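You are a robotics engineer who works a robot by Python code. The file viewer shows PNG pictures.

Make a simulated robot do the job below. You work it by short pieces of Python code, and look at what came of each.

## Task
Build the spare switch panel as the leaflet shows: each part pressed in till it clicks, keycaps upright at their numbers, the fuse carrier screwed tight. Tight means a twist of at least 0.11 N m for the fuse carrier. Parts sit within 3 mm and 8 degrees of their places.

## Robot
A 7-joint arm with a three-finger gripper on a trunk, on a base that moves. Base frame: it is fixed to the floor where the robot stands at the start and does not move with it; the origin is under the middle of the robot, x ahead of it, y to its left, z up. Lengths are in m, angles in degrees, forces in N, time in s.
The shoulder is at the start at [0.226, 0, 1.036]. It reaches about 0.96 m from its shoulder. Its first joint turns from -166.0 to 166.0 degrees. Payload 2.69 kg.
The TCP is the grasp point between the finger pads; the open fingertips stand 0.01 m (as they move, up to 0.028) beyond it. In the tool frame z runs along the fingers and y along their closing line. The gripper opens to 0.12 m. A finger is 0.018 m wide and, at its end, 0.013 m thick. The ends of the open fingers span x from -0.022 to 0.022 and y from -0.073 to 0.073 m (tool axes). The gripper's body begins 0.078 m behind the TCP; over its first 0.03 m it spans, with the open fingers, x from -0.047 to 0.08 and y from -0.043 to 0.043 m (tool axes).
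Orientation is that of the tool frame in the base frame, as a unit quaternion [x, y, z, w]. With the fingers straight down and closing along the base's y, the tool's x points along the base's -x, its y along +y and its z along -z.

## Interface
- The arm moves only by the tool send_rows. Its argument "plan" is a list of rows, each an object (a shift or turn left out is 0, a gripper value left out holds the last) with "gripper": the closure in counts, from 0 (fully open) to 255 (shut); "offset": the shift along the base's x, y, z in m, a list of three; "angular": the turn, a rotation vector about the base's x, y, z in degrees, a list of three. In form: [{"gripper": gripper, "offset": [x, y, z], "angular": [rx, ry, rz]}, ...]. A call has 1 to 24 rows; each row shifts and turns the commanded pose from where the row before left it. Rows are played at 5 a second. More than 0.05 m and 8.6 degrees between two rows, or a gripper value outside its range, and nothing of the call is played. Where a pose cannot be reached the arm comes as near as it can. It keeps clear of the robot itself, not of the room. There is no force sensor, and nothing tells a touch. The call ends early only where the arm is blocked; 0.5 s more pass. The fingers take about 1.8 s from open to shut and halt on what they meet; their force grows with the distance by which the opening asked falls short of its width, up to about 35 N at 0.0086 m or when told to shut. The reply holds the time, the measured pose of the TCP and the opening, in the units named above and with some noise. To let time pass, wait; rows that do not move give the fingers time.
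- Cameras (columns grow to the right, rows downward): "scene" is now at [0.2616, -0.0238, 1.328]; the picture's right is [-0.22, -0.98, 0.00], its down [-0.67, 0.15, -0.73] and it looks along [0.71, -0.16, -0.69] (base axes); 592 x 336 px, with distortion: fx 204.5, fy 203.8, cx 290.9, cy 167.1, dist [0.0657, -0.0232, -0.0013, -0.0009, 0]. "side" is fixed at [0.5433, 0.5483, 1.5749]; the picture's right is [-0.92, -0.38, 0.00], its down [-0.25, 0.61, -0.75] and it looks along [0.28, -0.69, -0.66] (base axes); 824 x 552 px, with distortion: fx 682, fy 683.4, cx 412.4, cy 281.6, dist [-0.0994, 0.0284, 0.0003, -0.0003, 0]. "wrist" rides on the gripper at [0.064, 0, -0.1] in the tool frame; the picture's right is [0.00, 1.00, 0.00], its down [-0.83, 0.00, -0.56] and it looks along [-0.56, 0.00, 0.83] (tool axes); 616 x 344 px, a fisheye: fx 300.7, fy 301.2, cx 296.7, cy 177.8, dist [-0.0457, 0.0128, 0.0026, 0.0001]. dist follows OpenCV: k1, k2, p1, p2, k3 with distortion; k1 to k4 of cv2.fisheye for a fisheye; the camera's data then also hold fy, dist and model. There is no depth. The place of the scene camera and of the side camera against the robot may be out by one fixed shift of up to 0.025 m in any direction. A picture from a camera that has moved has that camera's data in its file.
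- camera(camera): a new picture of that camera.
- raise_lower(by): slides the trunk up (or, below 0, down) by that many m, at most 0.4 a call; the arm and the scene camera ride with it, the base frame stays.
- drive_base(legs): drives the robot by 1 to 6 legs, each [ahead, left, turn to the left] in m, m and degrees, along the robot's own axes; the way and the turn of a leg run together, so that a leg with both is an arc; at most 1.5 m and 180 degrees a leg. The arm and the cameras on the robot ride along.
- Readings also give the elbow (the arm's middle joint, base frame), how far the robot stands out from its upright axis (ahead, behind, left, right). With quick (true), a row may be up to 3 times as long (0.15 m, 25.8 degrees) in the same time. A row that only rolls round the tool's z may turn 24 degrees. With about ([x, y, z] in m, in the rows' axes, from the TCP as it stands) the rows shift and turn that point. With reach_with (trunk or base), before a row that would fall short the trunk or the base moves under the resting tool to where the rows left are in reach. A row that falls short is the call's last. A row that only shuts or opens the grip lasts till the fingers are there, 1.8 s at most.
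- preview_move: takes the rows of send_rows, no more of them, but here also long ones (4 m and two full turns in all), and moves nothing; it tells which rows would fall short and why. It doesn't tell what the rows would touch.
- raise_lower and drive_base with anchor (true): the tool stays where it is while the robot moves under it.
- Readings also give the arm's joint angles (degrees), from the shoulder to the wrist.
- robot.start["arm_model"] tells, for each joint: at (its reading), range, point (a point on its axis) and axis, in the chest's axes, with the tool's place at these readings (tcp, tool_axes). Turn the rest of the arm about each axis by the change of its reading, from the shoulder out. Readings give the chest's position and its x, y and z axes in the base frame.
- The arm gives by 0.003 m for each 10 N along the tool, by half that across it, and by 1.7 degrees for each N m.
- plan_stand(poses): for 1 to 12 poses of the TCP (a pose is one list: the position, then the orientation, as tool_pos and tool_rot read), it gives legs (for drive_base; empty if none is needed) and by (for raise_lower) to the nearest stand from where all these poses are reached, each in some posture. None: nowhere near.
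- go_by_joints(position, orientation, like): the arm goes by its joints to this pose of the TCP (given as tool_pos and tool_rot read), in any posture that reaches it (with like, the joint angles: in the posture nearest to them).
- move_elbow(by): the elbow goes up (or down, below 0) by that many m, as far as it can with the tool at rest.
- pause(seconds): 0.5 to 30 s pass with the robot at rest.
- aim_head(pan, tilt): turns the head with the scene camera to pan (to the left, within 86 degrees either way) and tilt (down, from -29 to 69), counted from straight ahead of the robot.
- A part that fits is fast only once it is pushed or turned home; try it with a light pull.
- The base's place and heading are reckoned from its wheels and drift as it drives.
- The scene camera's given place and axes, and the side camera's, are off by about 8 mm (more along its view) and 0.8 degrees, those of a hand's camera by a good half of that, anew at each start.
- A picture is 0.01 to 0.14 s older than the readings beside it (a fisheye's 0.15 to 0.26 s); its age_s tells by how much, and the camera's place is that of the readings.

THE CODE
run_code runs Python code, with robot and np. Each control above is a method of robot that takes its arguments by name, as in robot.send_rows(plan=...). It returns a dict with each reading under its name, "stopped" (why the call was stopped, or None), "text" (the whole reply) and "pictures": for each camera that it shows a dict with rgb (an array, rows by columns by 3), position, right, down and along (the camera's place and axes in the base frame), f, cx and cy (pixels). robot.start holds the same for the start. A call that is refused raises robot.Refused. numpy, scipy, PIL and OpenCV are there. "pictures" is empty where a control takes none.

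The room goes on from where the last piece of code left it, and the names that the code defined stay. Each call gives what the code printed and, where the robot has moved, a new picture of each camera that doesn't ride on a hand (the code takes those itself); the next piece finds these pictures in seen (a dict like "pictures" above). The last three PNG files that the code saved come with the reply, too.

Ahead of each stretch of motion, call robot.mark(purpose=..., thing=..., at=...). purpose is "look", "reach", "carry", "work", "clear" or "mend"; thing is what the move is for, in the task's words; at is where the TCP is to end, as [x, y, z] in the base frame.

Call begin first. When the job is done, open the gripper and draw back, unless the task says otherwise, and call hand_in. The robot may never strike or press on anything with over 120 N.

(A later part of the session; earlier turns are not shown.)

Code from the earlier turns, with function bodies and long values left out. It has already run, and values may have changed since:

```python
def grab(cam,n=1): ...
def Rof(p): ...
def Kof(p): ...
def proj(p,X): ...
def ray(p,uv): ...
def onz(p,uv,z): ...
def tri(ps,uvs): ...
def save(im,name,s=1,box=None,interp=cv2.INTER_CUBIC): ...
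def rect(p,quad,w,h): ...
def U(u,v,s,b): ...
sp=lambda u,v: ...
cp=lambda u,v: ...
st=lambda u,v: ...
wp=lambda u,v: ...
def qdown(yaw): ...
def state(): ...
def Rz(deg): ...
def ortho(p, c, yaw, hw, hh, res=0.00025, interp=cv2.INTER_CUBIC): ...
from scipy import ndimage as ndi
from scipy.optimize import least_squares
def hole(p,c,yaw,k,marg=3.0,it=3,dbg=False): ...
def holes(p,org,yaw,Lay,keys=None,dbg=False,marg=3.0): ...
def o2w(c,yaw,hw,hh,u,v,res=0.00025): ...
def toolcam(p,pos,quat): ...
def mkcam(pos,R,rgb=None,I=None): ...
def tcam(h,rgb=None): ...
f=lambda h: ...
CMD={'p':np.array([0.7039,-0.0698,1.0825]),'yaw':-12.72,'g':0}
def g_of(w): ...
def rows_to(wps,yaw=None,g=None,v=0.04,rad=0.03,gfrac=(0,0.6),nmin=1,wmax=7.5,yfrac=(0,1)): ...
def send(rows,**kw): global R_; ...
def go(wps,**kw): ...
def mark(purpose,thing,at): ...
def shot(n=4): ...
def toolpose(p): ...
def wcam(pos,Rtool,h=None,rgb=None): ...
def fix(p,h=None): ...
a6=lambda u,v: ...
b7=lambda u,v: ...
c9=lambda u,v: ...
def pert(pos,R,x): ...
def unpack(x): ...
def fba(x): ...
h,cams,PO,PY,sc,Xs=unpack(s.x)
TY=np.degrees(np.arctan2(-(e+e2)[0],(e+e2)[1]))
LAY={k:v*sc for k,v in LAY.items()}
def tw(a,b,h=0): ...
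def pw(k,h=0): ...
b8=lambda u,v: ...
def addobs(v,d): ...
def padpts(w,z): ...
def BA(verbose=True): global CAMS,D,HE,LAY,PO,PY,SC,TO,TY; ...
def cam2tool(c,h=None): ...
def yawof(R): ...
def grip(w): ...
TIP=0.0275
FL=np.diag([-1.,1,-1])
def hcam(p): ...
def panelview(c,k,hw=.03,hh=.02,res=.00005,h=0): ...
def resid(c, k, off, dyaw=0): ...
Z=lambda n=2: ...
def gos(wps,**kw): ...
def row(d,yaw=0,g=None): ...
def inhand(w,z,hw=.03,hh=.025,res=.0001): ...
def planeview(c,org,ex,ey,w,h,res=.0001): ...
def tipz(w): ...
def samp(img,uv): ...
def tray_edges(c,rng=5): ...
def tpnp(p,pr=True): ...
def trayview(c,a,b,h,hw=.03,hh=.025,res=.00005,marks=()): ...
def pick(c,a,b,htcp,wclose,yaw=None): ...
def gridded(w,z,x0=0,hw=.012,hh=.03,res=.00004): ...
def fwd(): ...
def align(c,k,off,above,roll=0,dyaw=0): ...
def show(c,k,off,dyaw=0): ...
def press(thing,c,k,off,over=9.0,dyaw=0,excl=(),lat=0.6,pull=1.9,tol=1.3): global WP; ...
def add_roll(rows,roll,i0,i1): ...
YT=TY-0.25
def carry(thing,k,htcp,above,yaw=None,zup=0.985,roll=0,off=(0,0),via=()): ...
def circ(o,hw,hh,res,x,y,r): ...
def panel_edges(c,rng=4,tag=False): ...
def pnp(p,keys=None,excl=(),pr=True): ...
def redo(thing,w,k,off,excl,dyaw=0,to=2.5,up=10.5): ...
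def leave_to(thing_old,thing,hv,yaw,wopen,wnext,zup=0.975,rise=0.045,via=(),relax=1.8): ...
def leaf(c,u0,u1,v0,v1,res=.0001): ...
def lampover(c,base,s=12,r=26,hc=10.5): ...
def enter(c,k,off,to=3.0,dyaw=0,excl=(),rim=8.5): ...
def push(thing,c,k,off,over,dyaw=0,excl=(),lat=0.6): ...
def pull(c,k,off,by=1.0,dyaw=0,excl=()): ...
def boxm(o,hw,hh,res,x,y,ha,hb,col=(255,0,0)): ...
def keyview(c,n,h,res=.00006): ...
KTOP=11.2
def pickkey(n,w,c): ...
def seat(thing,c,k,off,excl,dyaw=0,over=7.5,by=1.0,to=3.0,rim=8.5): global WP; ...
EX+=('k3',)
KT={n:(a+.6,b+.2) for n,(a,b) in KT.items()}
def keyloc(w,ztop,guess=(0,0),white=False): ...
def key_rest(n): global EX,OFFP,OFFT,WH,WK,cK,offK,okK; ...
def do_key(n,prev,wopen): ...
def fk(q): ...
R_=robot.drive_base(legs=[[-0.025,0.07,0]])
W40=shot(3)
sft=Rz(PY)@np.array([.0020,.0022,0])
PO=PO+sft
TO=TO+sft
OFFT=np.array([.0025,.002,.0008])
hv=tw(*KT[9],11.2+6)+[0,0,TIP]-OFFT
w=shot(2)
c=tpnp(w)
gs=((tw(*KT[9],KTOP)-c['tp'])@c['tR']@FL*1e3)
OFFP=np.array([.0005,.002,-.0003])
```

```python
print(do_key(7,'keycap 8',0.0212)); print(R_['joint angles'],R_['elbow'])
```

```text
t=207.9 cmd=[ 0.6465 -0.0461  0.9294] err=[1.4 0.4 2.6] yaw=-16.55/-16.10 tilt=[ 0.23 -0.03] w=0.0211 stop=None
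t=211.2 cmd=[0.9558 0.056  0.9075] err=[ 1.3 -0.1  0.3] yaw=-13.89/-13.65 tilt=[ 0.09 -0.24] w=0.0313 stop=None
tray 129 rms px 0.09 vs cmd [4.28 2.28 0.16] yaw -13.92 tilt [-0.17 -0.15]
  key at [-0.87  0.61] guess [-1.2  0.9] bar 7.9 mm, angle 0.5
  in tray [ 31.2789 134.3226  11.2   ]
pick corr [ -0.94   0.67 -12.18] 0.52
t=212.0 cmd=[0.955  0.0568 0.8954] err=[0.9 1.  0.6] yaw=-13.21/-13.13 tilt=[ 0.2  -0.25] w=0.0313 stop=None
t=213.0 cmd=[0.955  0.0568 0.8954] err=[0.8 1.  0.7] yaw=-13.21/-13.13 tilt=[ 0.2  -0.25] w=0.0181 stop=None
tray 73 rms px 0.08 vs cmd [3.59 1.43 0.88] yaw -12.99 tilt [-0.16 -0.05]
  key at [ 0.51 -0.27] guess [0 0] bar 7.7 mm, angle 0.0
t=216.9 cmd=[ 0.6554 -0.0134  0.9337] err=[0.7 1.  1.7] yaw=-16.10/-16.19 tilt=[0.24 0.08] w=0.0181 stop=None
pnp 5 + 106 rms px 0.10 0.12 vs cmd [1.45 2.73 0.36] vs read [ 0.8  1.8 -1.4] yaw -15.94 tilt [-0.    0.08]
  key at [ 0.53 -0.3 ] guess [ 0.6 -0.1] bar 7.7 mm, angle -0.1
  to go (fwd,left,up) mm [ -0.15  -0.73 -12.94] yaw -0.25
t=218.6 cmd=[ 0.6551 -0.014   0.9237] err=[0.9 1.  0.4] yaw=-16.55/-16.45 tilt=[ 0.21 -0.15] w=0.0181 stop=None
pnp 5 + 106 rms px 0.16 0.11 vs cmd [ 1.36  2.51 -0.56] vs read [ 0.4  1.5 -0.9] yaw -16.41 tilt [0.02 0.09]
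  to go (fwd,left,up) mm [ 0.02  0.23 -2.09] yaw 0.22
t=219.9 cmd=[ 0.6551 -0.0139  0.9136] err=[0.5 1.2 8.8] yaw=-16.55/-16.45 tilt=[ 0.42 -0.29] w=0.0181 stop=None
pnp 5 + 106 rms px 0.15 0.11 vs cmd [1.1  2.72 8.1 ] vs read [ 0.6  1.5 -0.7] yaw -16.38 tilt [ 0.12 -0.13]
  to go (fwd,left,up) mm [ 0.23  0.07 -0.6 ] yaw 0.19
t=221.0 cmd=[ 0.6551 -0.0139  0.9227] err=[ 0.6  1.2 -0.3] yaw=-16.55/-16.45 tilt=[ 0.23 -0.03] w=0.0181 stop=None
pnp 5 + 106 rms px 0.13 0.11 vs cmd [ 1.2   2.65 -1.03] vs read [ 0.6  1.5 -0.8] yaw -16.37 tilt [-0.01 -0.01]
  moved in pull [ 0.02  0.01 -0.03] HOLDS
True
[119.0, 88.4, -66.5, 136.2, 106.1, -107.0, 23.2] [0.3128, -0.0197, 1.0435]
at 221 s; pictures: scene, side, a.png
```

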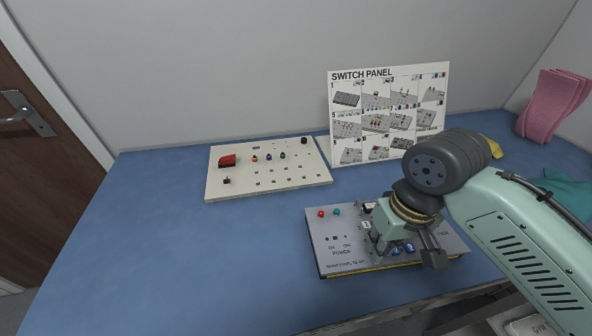

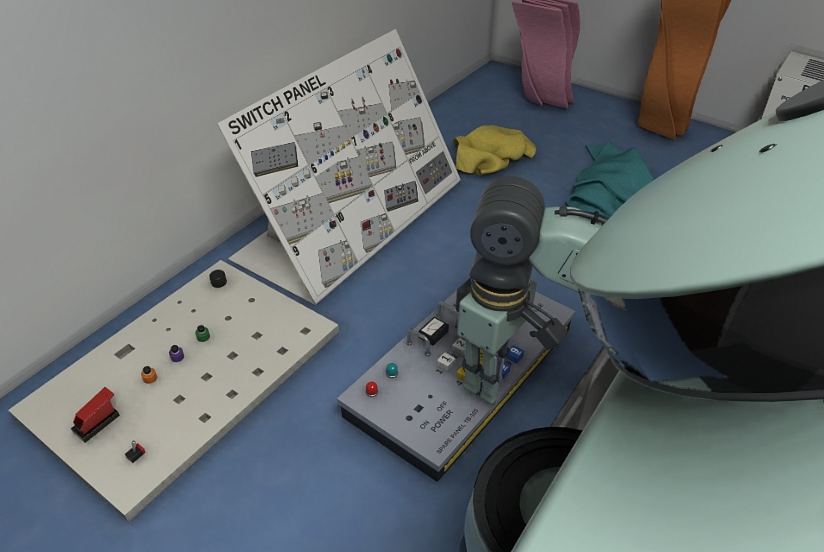

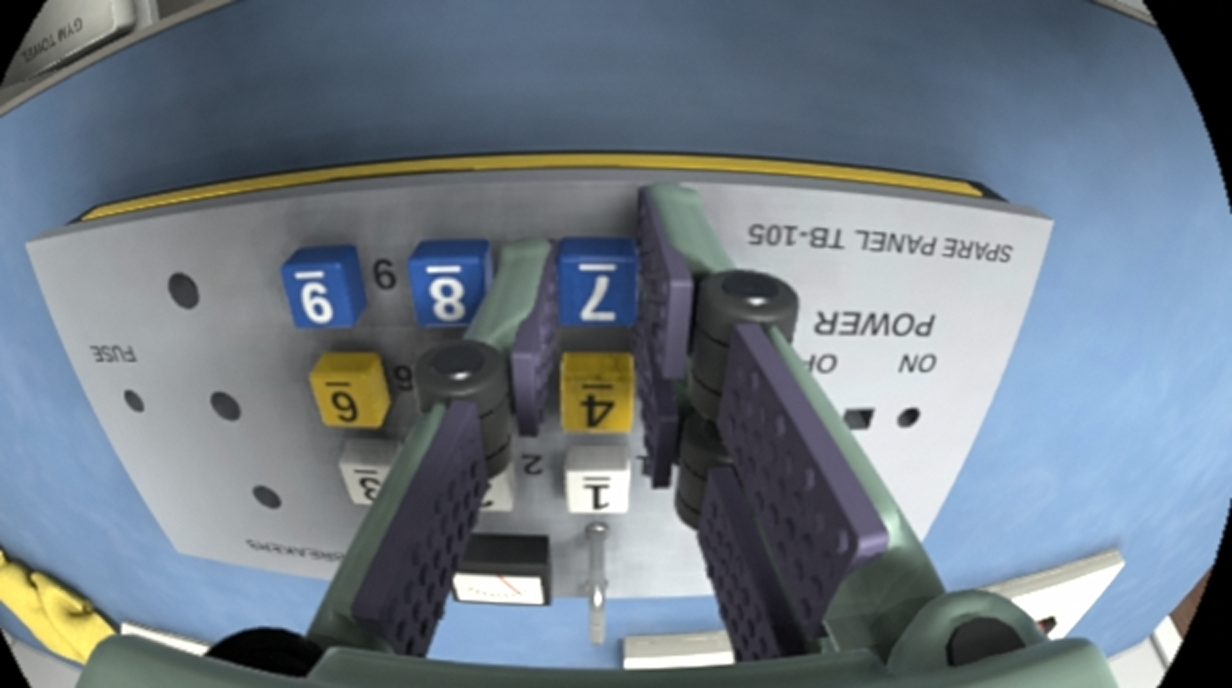

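```python
BT={'green':(141.3,134.0),'purple':(141.2,182.2),'orange':(141.2,230.2)}
OFFT=np.array([.0036,.0025,.0008])
hv=tw(*BT['green'],19.5+3)+[0,0,TIP]-OFFT
leave_to('keycap 7','green breaker',hv,YT,0.0212,0.033,zup=0.98)
W41=shot(3); c41=tpnp(W41)
save(np.hstack([trayview(c41,*BT['green'],h,.016,.022,marks=[(0,0,r)]) for h,r in((1,9.5),(11,9.5),(19.4,4.5))]),'a.png',.9); save(W41,'b.png',2)
for k in('green','orange','purple'):
    print(k,robot.preview_move(plan=rows_to([CMD['p']+[0,0,.07],pw(k,95),pw(k,22)],yaw=PY))['text'])
```

```text
t=222.6 cmd=[ 0.6551 -0.0139  0.9309] err=[0.7 0.5 1.3] yaw=-16.55/-16.45 tilt=[ 0.23 -0.03] w=0.0211 stop=None
t=226.0 cmd=[1.0626 0.0306 0.913 ] err=[-0.5  1.4  0.9] yaw=-14.01/-13.65 tilt=[0.14 0.21] w=0.033 stop=None
tray 118 rms px 0.06 vs cmd [3.02 2.99 0.39] yaw -13.66 tilt [-0.21  0.23]
green every row is in reach
orange every row is in reach
purple every row is in reach
at 226 s; pictures: scene, side, a.png, b.png
```

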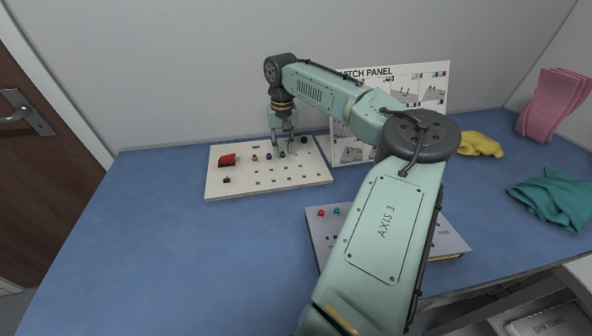

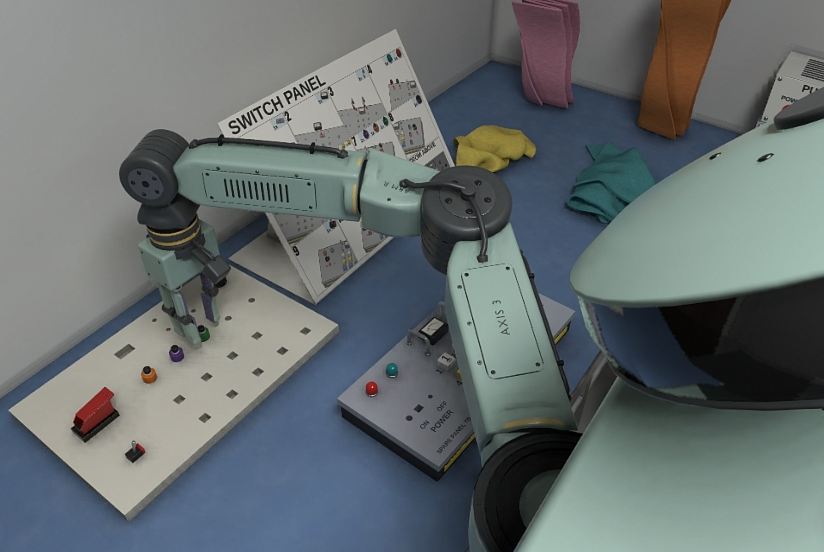

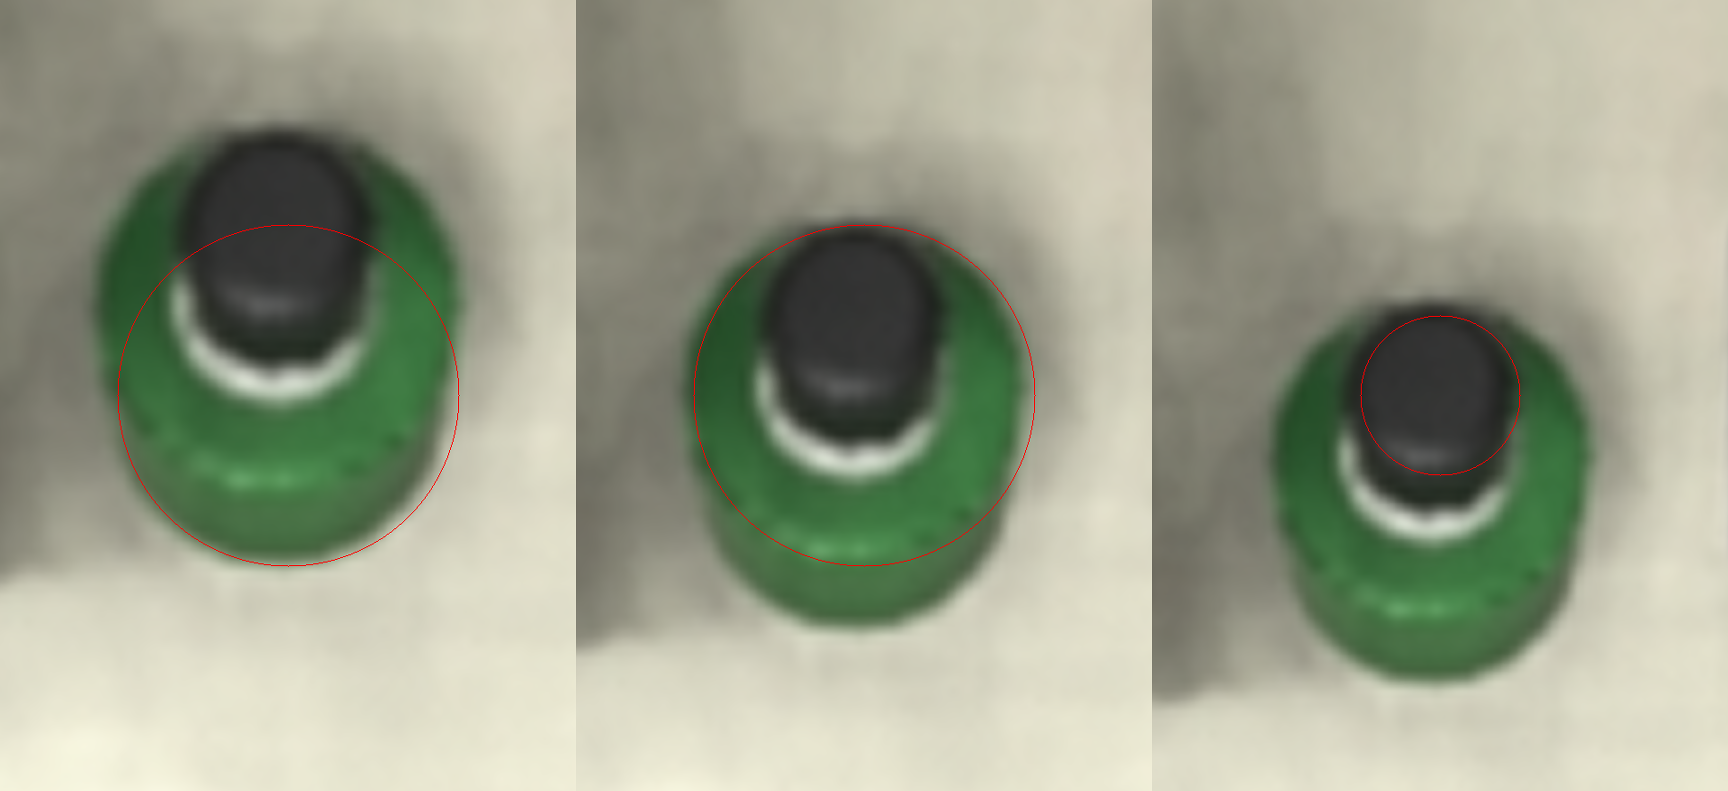

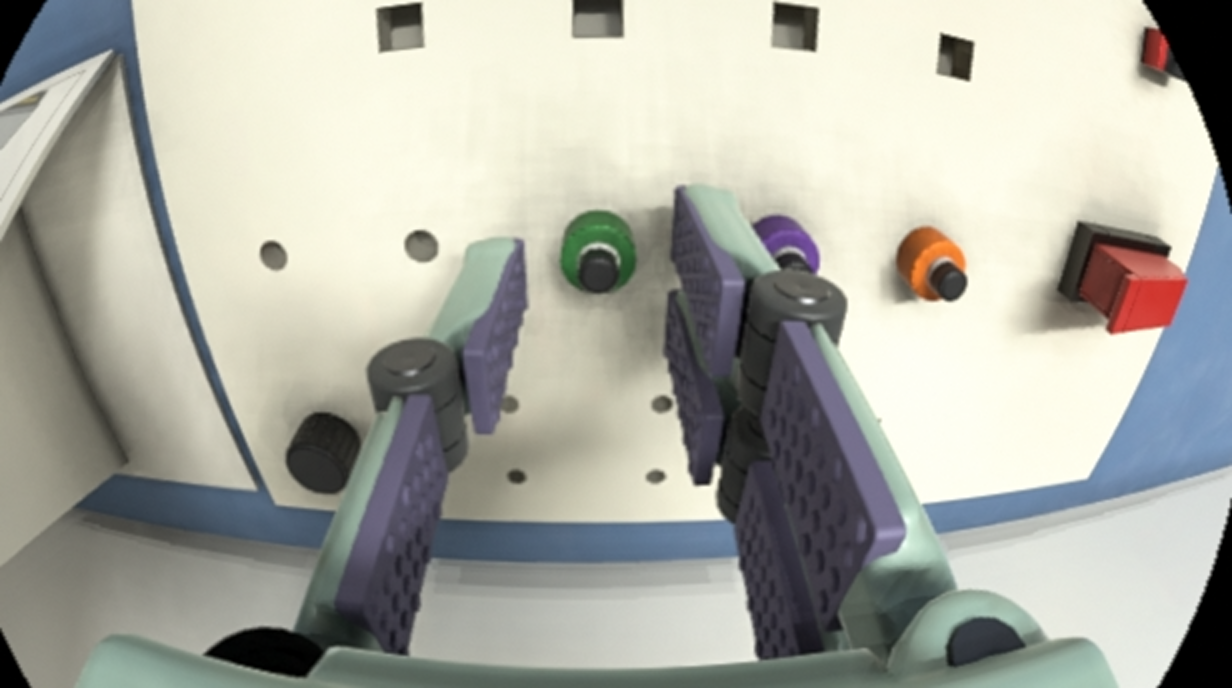

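```python
def roundloc(w,z,guess,r=9.4,dark=False,span=55):
    c=hcam(w); im=w['rgb'].astype(np.float32); g=np.array(guess,float)
    for it in range(2):
        th=np.radians(180+np.linspace(-span,span,23)); s=np.arange(-3,3.01,.05); dirs=np.c_[np.cos(th),np.sin(th)]
        X=np.concatenate([g+(r+s)[None,:,None]*dirs[:,None],np.full((len(th),len(s),1),z)],-1)/1e3; pr=samp(im,proj(c,X))
        f=-pr.mean(2) if dark else (pr.max(2)-pr.min(2))/(pr.max(2)+1); gr=-np.gradient(ndi.gaussian_filter1d(f,4,axis=1),axis=1)
        e=s[15+np.argmax(gr[:,15:-15],1)]; E=g+(r+e)[:,None]*dirs
        sol=least_squares(lambda x:np.linalg.norm(E-x,axis=1)-r,g,loss='cauchy',f_scale=.2); g=sol.x
    print('  round part at',np.round(g,2),'guess',np.round(guess,1),'res %.2f'%np.median(abs(sol.fun))); return g
HB=31.7
def breaker(k):
    global EX,OFFP,OFFT,offB,WH,WK,cK,okK
    name=k+' breaker'; w=shot(2); c=tpnp(w); OFFT=0.5*OFFT+0.5*(c['tp']-CMD['p'])
    gs=((tw(*BT[k],1)-c['tp'])@c['tR']@FL*1e3); xy=roundloc(w,gs[2],gs[:2]); P_=(c['tp']+c['tR']@FL@np.r_[xy,gs[2]]/1e3-TO)@Rz(TY)*1e3; print('  in tray',P_)
    assert np.abs(xy-gs[:2]).max()<1.3
    pick(c,P_[0],P_[1]-.2,HB,0.007); w2=shot(2); c2=tpnp(w2); hz=(c2['tp'][2]-TO[2])*1e3; xy=roundloc(w2,1-hz,(0,0.3),span=45); offB=np.r_[xy,-hz]
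    assert .016<R_['width']<.020
    carry(name,k,hz,13.5,off=xy,zup=0.98); EX+=(k,)
    WH=shot(2); c=pnp(WH,excl=EX); xy2=roundloc(WH,1-hz,xy,span=45); d=show(c,k,offB); OFFP=0.4*OFFP+0.6*(c['tp']-CMD['p'])*[1,1,.3]
    save(np.hstack([circ(gridded(x,1-hz,0,.014,.018,.00004),.014,.018,.00004,*xy,9.4) for x in(w2,WH)]),'a.png'); save(WH,'b.png',2)
    return c,xy2
c42,xy2=breaker('green'); print(R_['joint angles'],R_['elbow'])
```

```text
tray 119 rms px 0.07 vs cmd [3.03 3.02 0.38] yaw -13.66 tilt [-0.21  0.21]
  round part at [1.26 0.11] guess [ 0.9 -0.5] res 0.04
  in tray [141.6752 134.6168   1.    ]
pick corr [  1.05   0.04 -17.88] 0.25
t=227.0 cmd=[1.0636 0.0304 0.8951] err=[0.8 0.7 1. ] yaw=-13.44/-13.40 tilt=[0.14 0.21] w=0.033 stop=None
t=227.9 cmd=[1.0636 0.0304 0.8951] err=[0.7 0.7 1.1] yaw=-13.44/-13.40 tilt=[0.14 0.21] w=0.0186 stop=None
tray 92 rms px 0.09 vs cmd [4.6  3.48 0.45] yaw -13.13 tilt [-0.1   0.14]
  round part at [-1.55  0.14] guess [0.  0.3] res 0.09
t=232.0 cmd=[ 0.708  -0.1567  0.9339] err=[-0.8  2.   1. ] yaw=-16.32/-16.19 tilt=[ 0.31 -0.28] w=0.0186 stop=None
pnp 5 + 76 rms px 0.11 0.19 vs cmd [ 0.47  2.68 -0.71] vs read [ 1.3  0.7 -1.7] yaw -16.16 tilt [ 0.17 -0.26]
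  round part at [-1.44 -0.03] guess [-1.6  0.1] res 0.18
  to go (fwd,left,up) mm [  0.74   0.15 -12.76] yaw -0.03
[110.2, 102.4, -78.9, 107.8, 105.1, -96.2, 3.3] [0.3665, -0.0418, 1.1207]
at 232 s; pictures: scene, side, a.png, b.png
```

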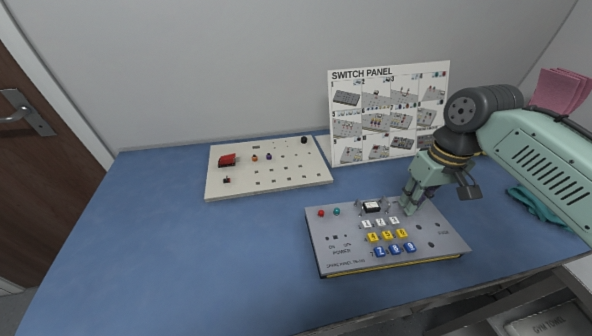

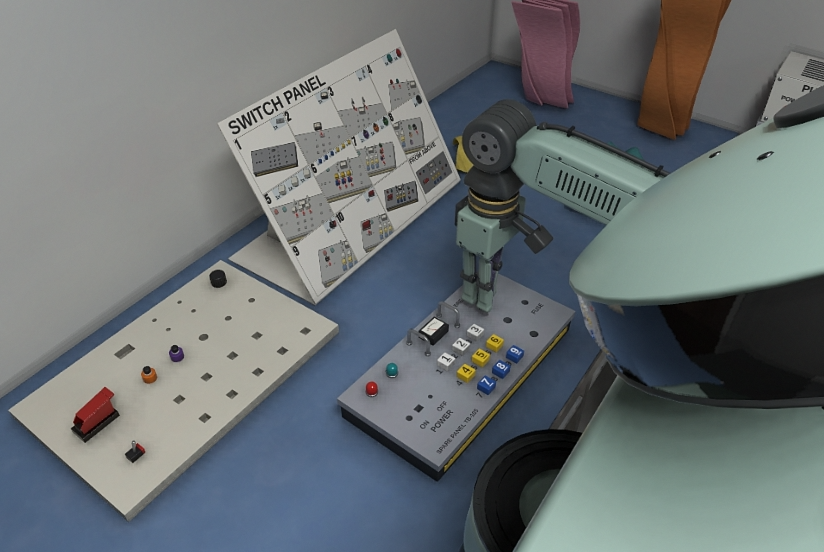

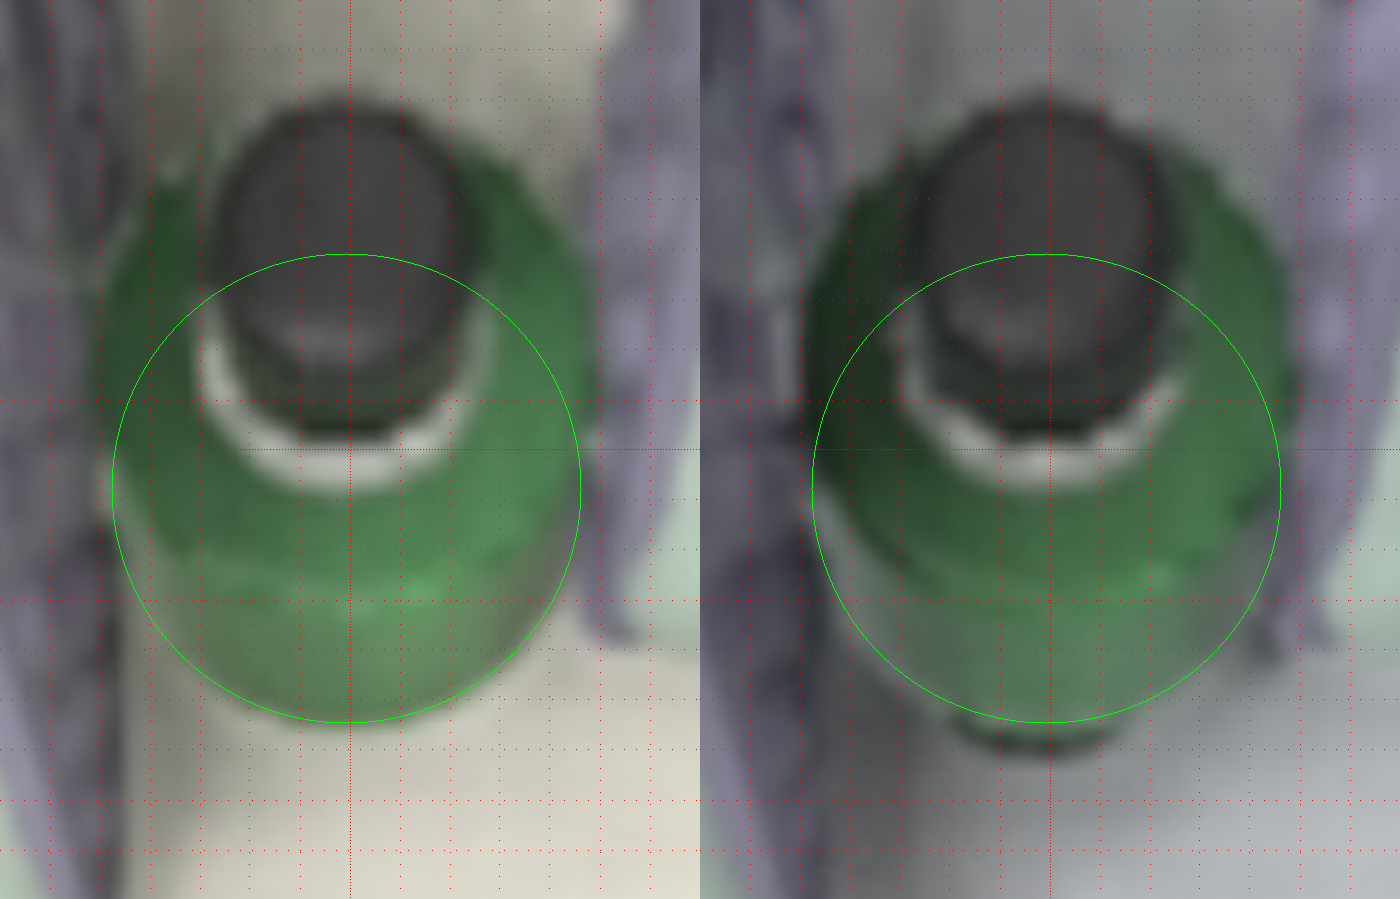

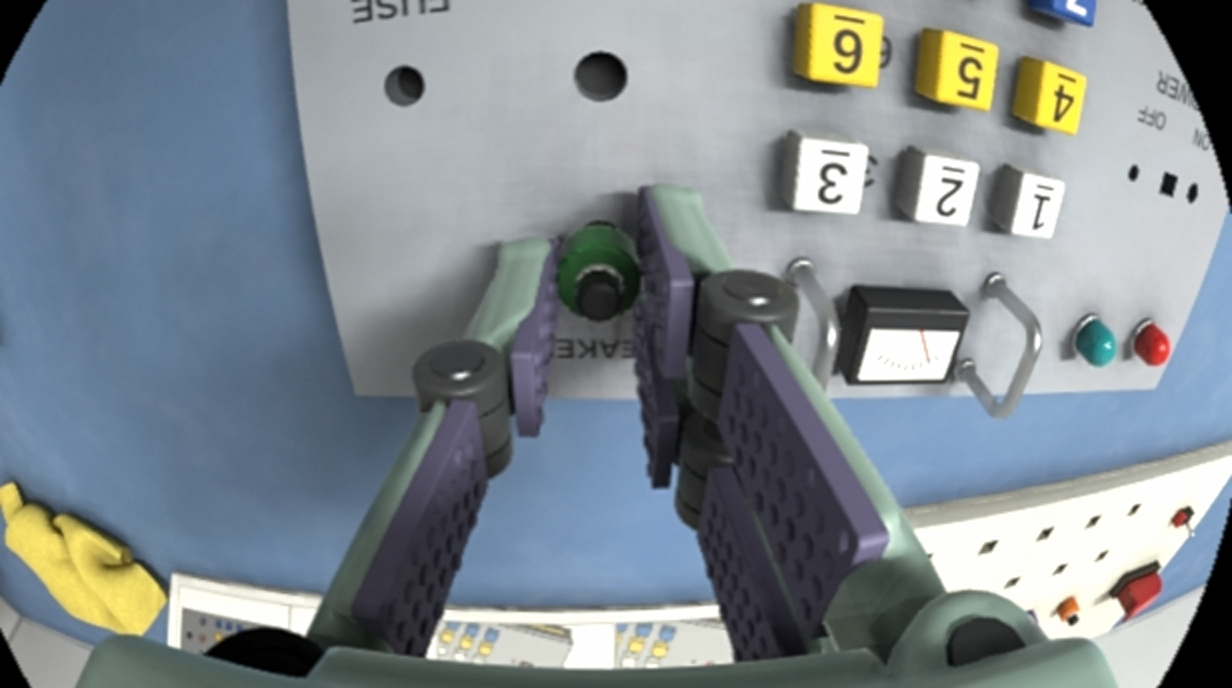

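```python
WK,cK,ok=seat('green breaker',c42,'green',offB,EX,rim=9); print(ok); roundloc(WK,1+offB[2],offB[:2],span=45)
save(np.hstack([gridded(x,1+offB[2],0,.014,.018,.00005) for x in(WH,WK)]),'a.png')
```

```text
t=233.7 cmd=[ 0.7088 -0.1568  0.9241] err=[0.3 1.5 1.4] yaw=-16.21/-16.22 tilt=[ 0.1  -0.13] w=0.0186 stop=None
pnp 5 + 69 rms px 0.12 0.16 vs cmd [ 1.12  2.16 -0.34] vs read [ 0.8  0.7 -1.7] yaw -16.18 tilt [-0.04 -0.07]
  to go (fwd,left,up) mm [-0.63  0.25 -3.37] yaw -0.01
t=235.0 cmd=[ 0.7085 -0.1565  0.9129] err=[-0.3 -0.3  8.3] yaw=-16.33/-16.22 tilt=[ 0.23 -0.03] w=0.0186 stop=None
pnp 5 + 66 rms px 0.12 0.15 vs cmd [0.95 2.33 7.6 ] vs read [ 1.2  2.6 -0.7] yaw -16.22 tilt [ 0.13 -0.05]
  to go (fwd,left,up) mm [-0.12 -0.06 -0.1 ] yaw 0.02
t=236.1 cmd=[ 0.7085 -0.1565  0.9215] err=[-0.3 -0.3 -0.3] yaw=-16.33/-16.22 tilt=[ 0.23 -0.03] w=0.0186 stop=None
pnp 5 + 65 rms px 0.10 0.15 vs cmd [ 0.95  2.28 -1.03] vs read [ 1.2  2.6 -0.7] yaw -16.23 tilt [0.12 0.01]
  moved in pull [ 0.   -0.01 -0.03] HOLDS
True
  round part at [-1.5   0.21] guess [-1.6  0.1] res 0.05
at 236 s; pictures: scene, side, a.png
```

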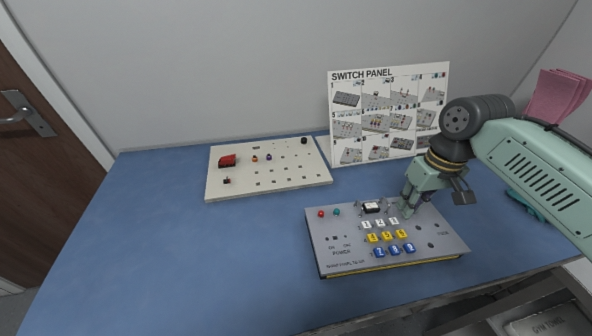

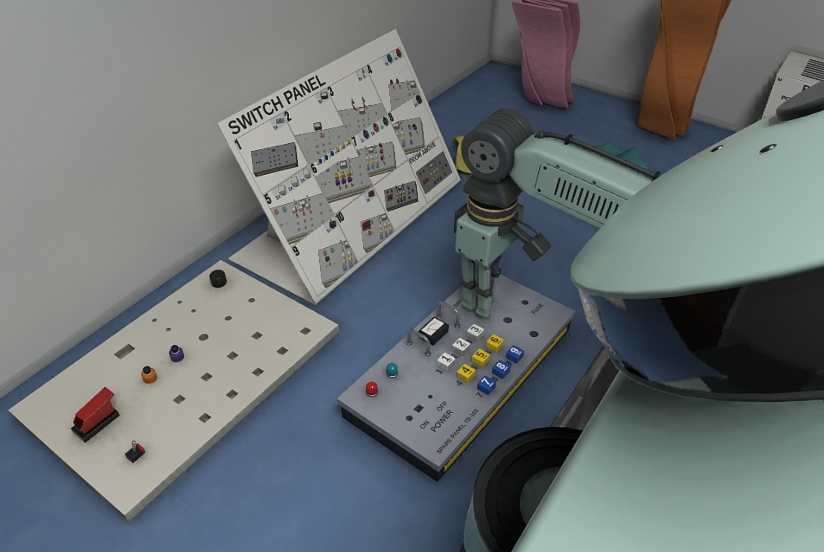

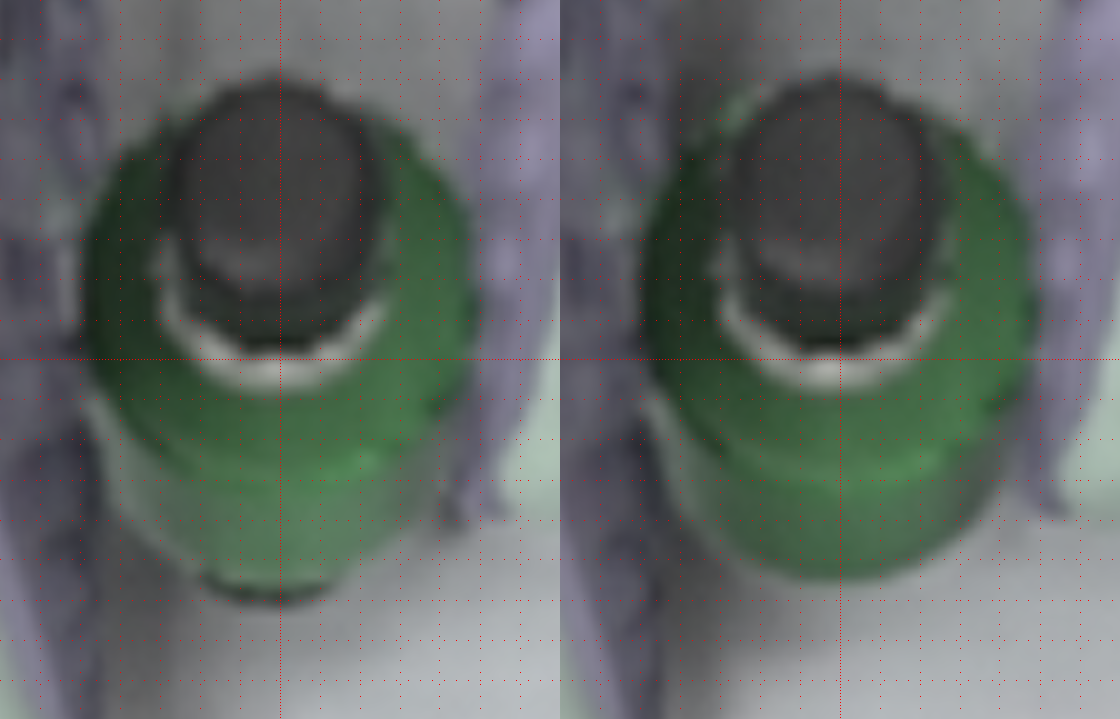

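```python
BT['orange']=(141.5,230.6); BT['purple']=(141.5,182.6)
def do_breaker(k,prev):
    global WK,cK,okK
    hv=tw(*BT[k],19.5+3)+[0,0,TIP]-OFFT
    leave_to(prev,k+' breaker',hv,YT,0.028,0.033,zup=0.98)
    c,xy2=breaker(k); d=resid(c,k,offB)[0]*1e3
    assert np.abs(xy2-offB[:2]).max()<0.6 and np.abs(d[:2]).max()<3 and d[2]<-10
    WK,cK,okK=seat(k+' breaker',c,k,offB,EX,rim=8.7); print(okK,R_['joint angles'],R_['elbow']); save(WK,'b.png',2)
do_breaker('orange','green breaker')
```

```text
t=237.8 cmd=[ 0.7085 -0.1565  0.9297] err=[0.3 1.7 1.6] yaw=-16.21/-16.22 tilt=[ 0.23 -0.03] w=0.0285 stop=None
t=241.7 cmd=[1.0855 0.1243 0.9132] err=[0.4 0.4 2. ] yaw=-14.25/-13.65 tilt=[ 0.43 -0.28] w=0.0331 stop=None
tray 91 rms px 0.09 vs cmd [3.16 2.92 1.56] yaw -13.75 tilt [-0.15 -0.03]
  round part at [ 0.29 -0.87] guess [ 0.3 -0.1] res 0.07
  in tray [141.4732 229.79     1.0009]
pick corr [  0.16  -1.12 -19.27] 0.35
t=242.9 cmd=[1.0854 0.1232 0.894 ] err=[-0.6 -1.1  0.5] yaw=-13.78/-13.30 tilt=[ 0.31 -0.27] w=0.0331 stop=None
t=243.9 cmd=[1.0854 0.1232 0.894 ] err=[-0.5 -1.1  0.7] yaw=-13.78/-13.30 tilt=[ 0.31 -0.27] w=0.0181 stop=None
tray 86 rms px 0.11 vs cmd [3.2  2.43 1.79] yaw -13.31 tilt [-0.01 -0.17]
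  round part at [0.13 0.34] guess [0.  0.3] res 0.05
t=248.6 cmd=[ 0.6654 -0.1444  0.9342] err=[2.7 0.6 1.3] yaw=-16.33/-16.19 tilt=[0. 0.] w=0.0181 stop=None
pnp 5 + 115 rms px 0.33 0.16 vs cmd [ 2.41  2.2  -1.28] vs read [-0.3  1.6 -2.6] yaw -16.27 tilt [-0.11 -0.03]
  round part at [-1.16  0.59] guess [0.1 0.3] res 0.09
  to go (fwd,left,up) mm [ -1.59  -0.02 -12.33] yaw 0.08
Traceback (most recent call last):
  File "code67", line 10, in <module>
    do_breaker('orange','green breaker')
    ~~~~~~~~~~^^^^^^^^^^^^^^^^^^^^^^^^^^
  File "code67", line 8, in do_breaker
    assert np.abs(xy2-offB[:2]).max()<0.6 and np.abs(d[:2]).max()<3 and d[2]<-10
           ^^^^^^^^^^^^^^^^^^^^^^^^^^^^^^^^^^^^^^^^^^^^^^^^^^^^^^^^^^^^^^^^^^^^^
AssertionError
at 249 s; pictures: scene, side, a.png, b.png
```

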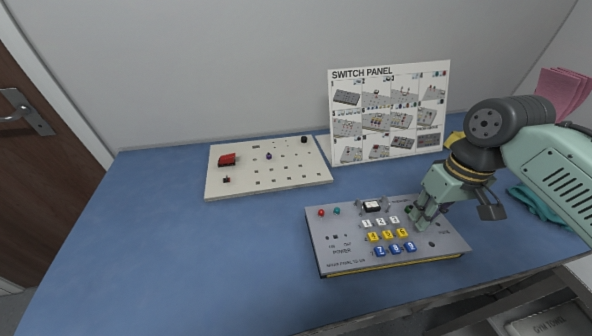

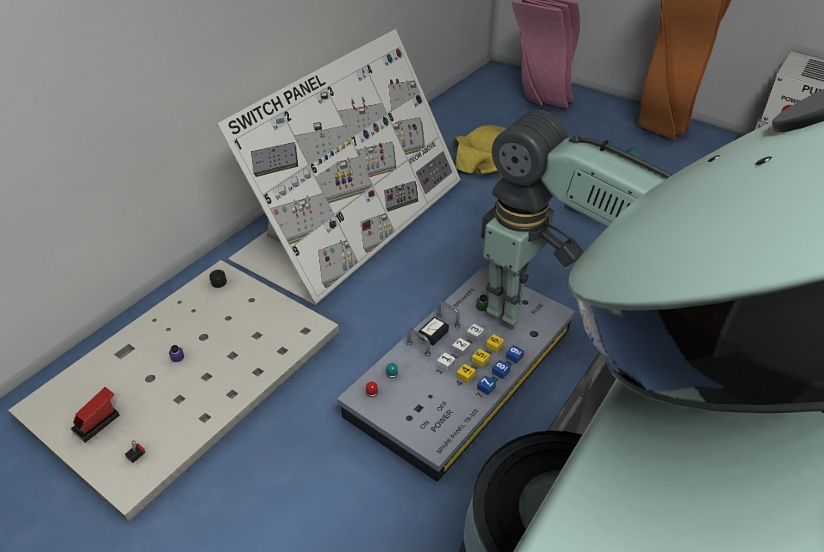

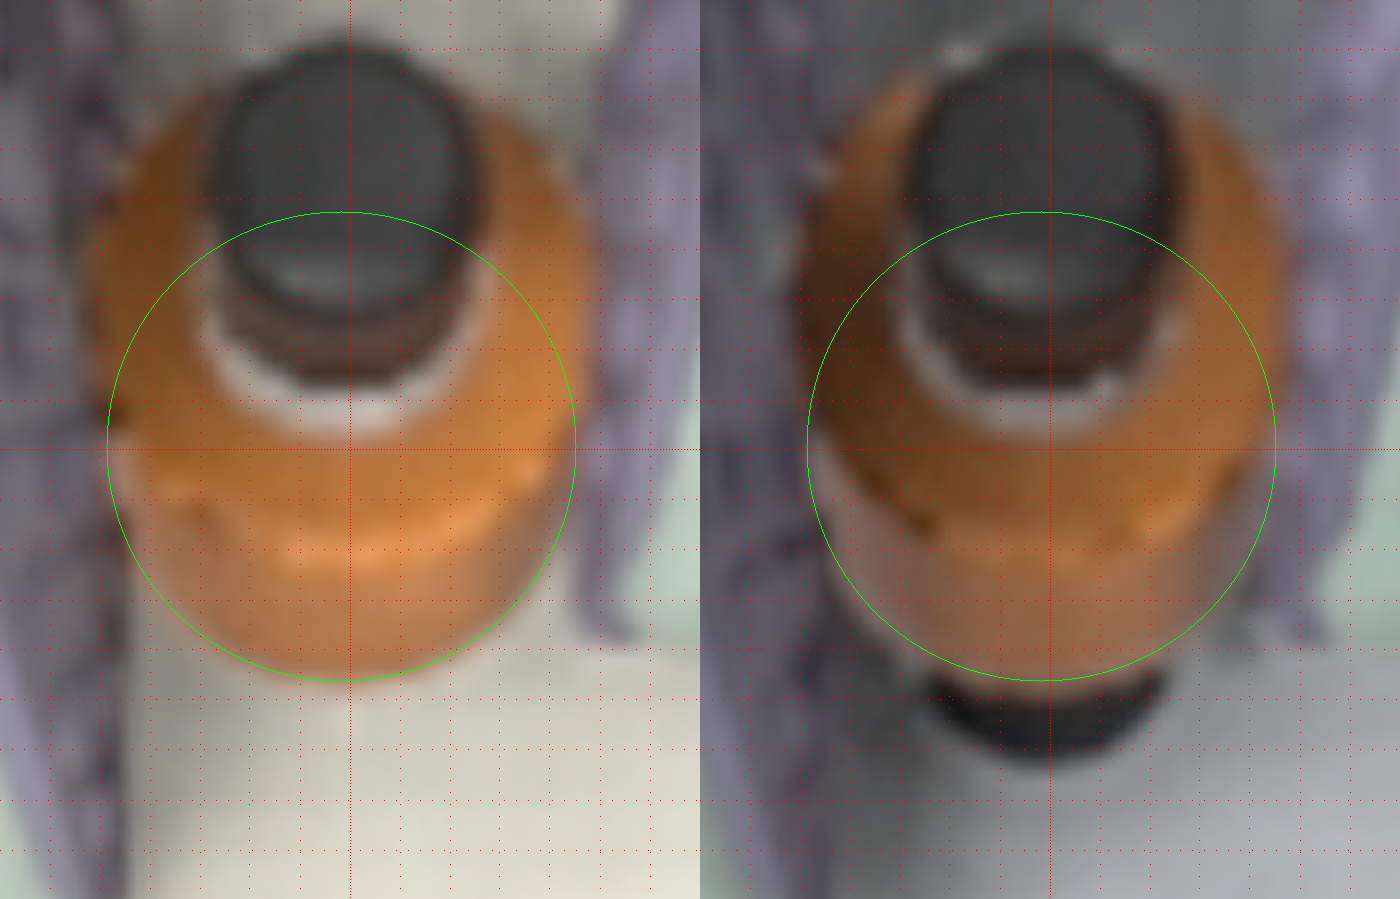

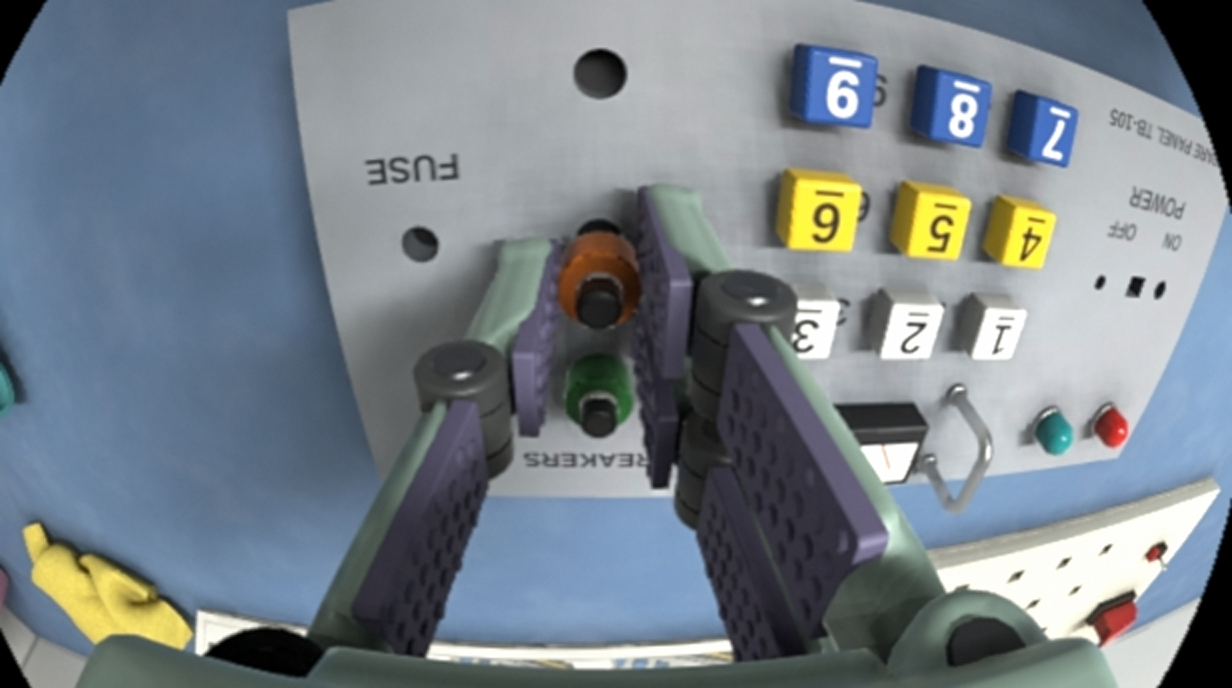

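```python
EXF=EX+('gL','tog','gR')
c=pnp(WH,excl=EXF); print({k:np.round(((onz(c,uv,PO[2])-PO)@Rz(PY)*1e3)[:2]-LAY[k],2).tolist() for k,uv in c['hs'].items()}); show(c,'orange',offB)
WK,cK,ok=seat('orange breaker',c,'orange',offB,EXF,rim=8.7); print(ok,R_['joint angles'],R_['elbow'])
save(np.hstack([gridded(x,1+offB[2],0,.014,.018,.00005) for x in(WH,WK)]),'a.png')
```

```text
pnp 2 + 115 rms px 0.13 0.16 vs cmd [ 2.37  2.23 -1.27] vs read [-0.3  1.6 -2.6] yaw -16.23 tilt [-0.06 -0.05]
{'purple': [0.02, 0.0], 'fuse': [-0.09, -0.05]}
  to go (fwd,left,up) mm [ -1.58  -0.05 -12.34] yaw 0.04
t=250.3 cmd=[ 0.6639 -0.144   0.9249] err=[1.  1.9 1.8] yaw=-16.55/-16.16 tilt=[ 0.11 -0.02] w=0.0181 stop=None
pnp 2 + 111 rms px 0.11 0.15 vs cmd [ 2.    2.   -0.13] vs read [ 1.   0.1 -2. ] yaw -16.25 tilt [ 0.08 -0.1 ]
  to go (fwd,left,up) mm [ 0.21  0.34 -4.15] yaw 0.06
t=251.6 cmd=[ 0.6641 -0.1439  0.9131] err=[1.4 0.1 8.3] yaw=-16.55/-16.16 tilt=[ 0.18 -0.37] w=0.0181 stop=None
pnp 2 + 107 rms px 0.20 0.16 vs cmd [2.12 2.3  7.27] vs read [ 0.7  2.2 -1. ] yaw -16.34 tilt [ 0.14 -0.37]
  to go (fwd,left,up) mm [-0.02 -0.06  0.23] yaw 0.15
t=252.7 cmd=[ 0.6641 -0.1439  0.9214] err=[1.4 0.1 0. ] yaw=-16.55/-16.16 tilt=[ 0.19 -0.26] w=0.0181 stop=None
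pnp 2 + 107 rms px 0.17 0.16 vs cmd [ 2.12  2.29 -0.97] vs read [ 0.7  2.2 -1. ] yaw -16.35 tilt [ 0.14 -0.33]
  moved in pull [0.01 0.01 0.03] HOLDS
True [117.2, 100.1, -77.6, 113.7, 104.0, -96.7, 2.2] [0.3245, -0.0183, 1.104]
at 253 s; pictures: scene, side, a.png
```

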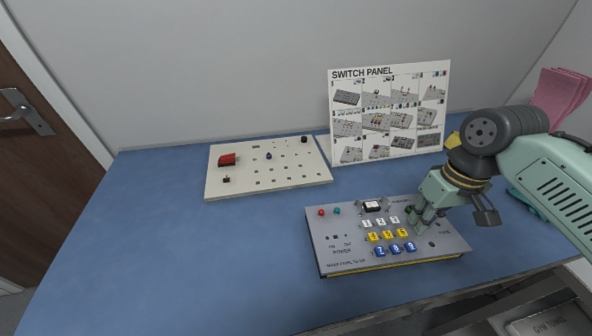

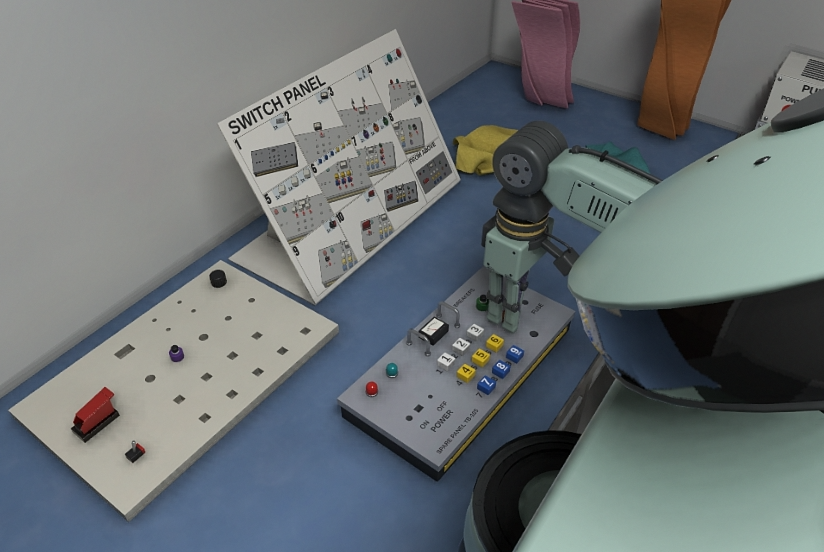

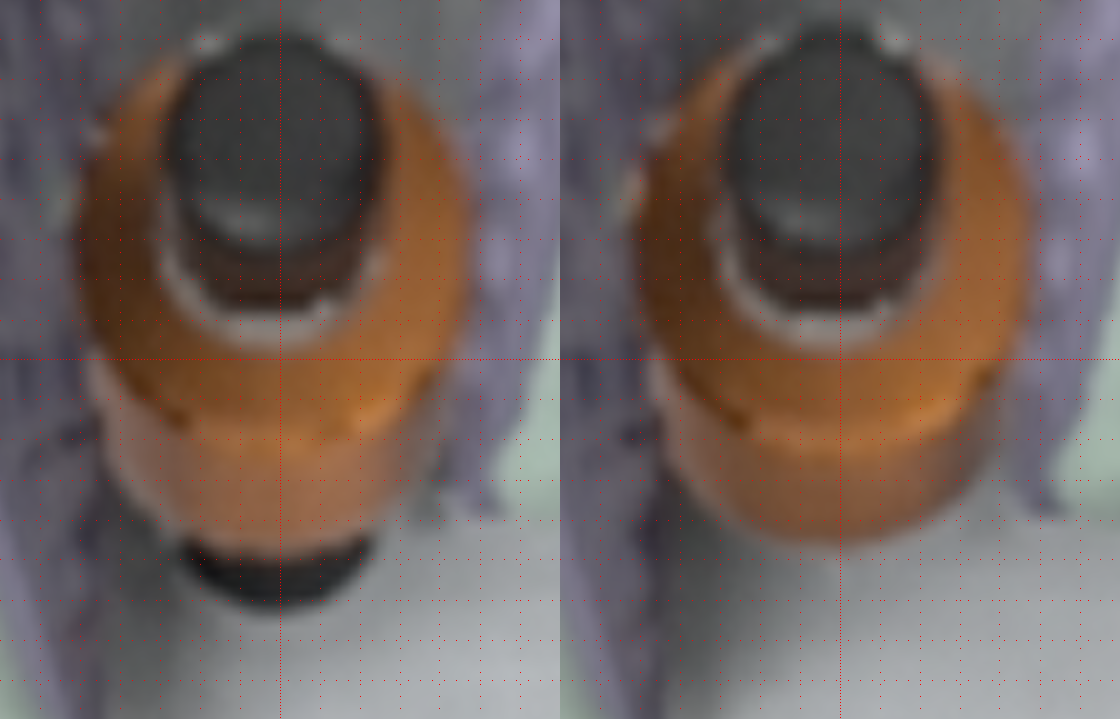

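```python
def barloc(c,n,P3=None):
    res=.0001; P3=pw(LAY['k%d'%n]+[-5.86,-0.1],KTOP) if P3 is None else P3; uv=proj(c,P3)
    if not(12<uv[0]<604 and 8<uv[1]<330) or np.hypot(uv[0]-296.7,uv[1]-177.8)>290: return None
    o,X=ortho(c,P3,PY,.0072,.0045,res); g=o[...,0]+o[...,1]; white=n>6
    hp=g-ndi.grey_opening(g,size=(35,1)) if white else ndi.grey_closing(g,size=(35,1))-g
    sc=ndi.uniform_filter(hp,(9,72),mode='constant'); sc[:35]=0; sc[56:]=0
    i,j=np.unravel_index(np.argmax(sc),sc.shape); i0,i1=max(i-12,0),i+13
    sub=hp[i0:i1]; pk=np.percentile(sub[:,max(j-25,0):j+25].max(0),50)
    if pk<45: return None
    ww=np.clip(sub/pk-.4,0,.45); lab,_=ndi.label(ww>0)
    if lab[i-i0,j]==0: return None
    ww=ww*(lab==lab[i-i0,j]); L=(ww.max(0)>.15).sum()*.1
    if not 6.8<L<8.9 or ww[0].max()>.2 or ww[-1].max()>.2: return None
    return proj(c,(X[i0:i1]*ww[...,None]).sum((0,1))/ww.sum())
views=[pnp(W40,excl=EX[:-5],pr=False),c42,pnp(WH,excl=EXF,pr=False),cK]
BAR={}
for n in range(1,10):
    ob=[(c,barloc(c,n)) for c in views]; ob=[o for o in ob if o[1] is not None]
    fl=[np.round(((onz(c,uv,PO[2]+KTOP/1e3)-PO)@Rz(PY)*1e3)[:2]-LAY['k%d'%n],2).tolist() for c,uv in ob]
    if len(ob)>=2:
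        X,e=tri(*zip(*ob)); L=(X-PO)@Rz(PY)*1e3; print(n,len(ob),np.round(L-np.r_[LAY['k%d'%n],0],2),'err',np.round(np.max(e)*1e3,2),fl)
    else: print(n,fl)
```

```text
1 []
2 4 [-6.57  0.18 12.47] err 0.18 [[-5.53, -0.65], [-6.16, 0.93], [-6.07, 1.0], [-5.8, 1.28]]
3 3 [-6.28  0.34 11.87] err 0.16 [[-6.1, 0.64], [-5.98, 0.46], [-5.8, 0.8]]
4 4 [-6.56  0.13 12.53] err 0.23 [[-5.78, -0.46], [-6.36, 1.3], [-6.3, 1.38], [-6.22, 1.66]]
5 4 [-6.57  0.11 12.53] err 0.22 [[-5.81, -0.76], [-6.38, 0.94], [-6.29, 1.02], [-6.22, 1.23]]
6 4 [-6.52  0.07 12.61] err 0.21 [[-5.73, -1.15], [-6.34, 0.6], [-6.21, 0.69], [-6.15, 0.79]]
7 2 [-6.67 -0.26 12.84] err 0.02 [[-6.55, 1.3], [-6.55, 1.48]]
8 2 [-6.63 -0.13 12.86] err 0.02 [[-6.5, 1.01], [-6.51, 1.15]]
9 2 [-6.61 -0.24 13.23] err 0.03 [[-6.45, 0.6], [-6.45, 0.72]]
at 253 s; pictures: none, as the robot has not moved
```

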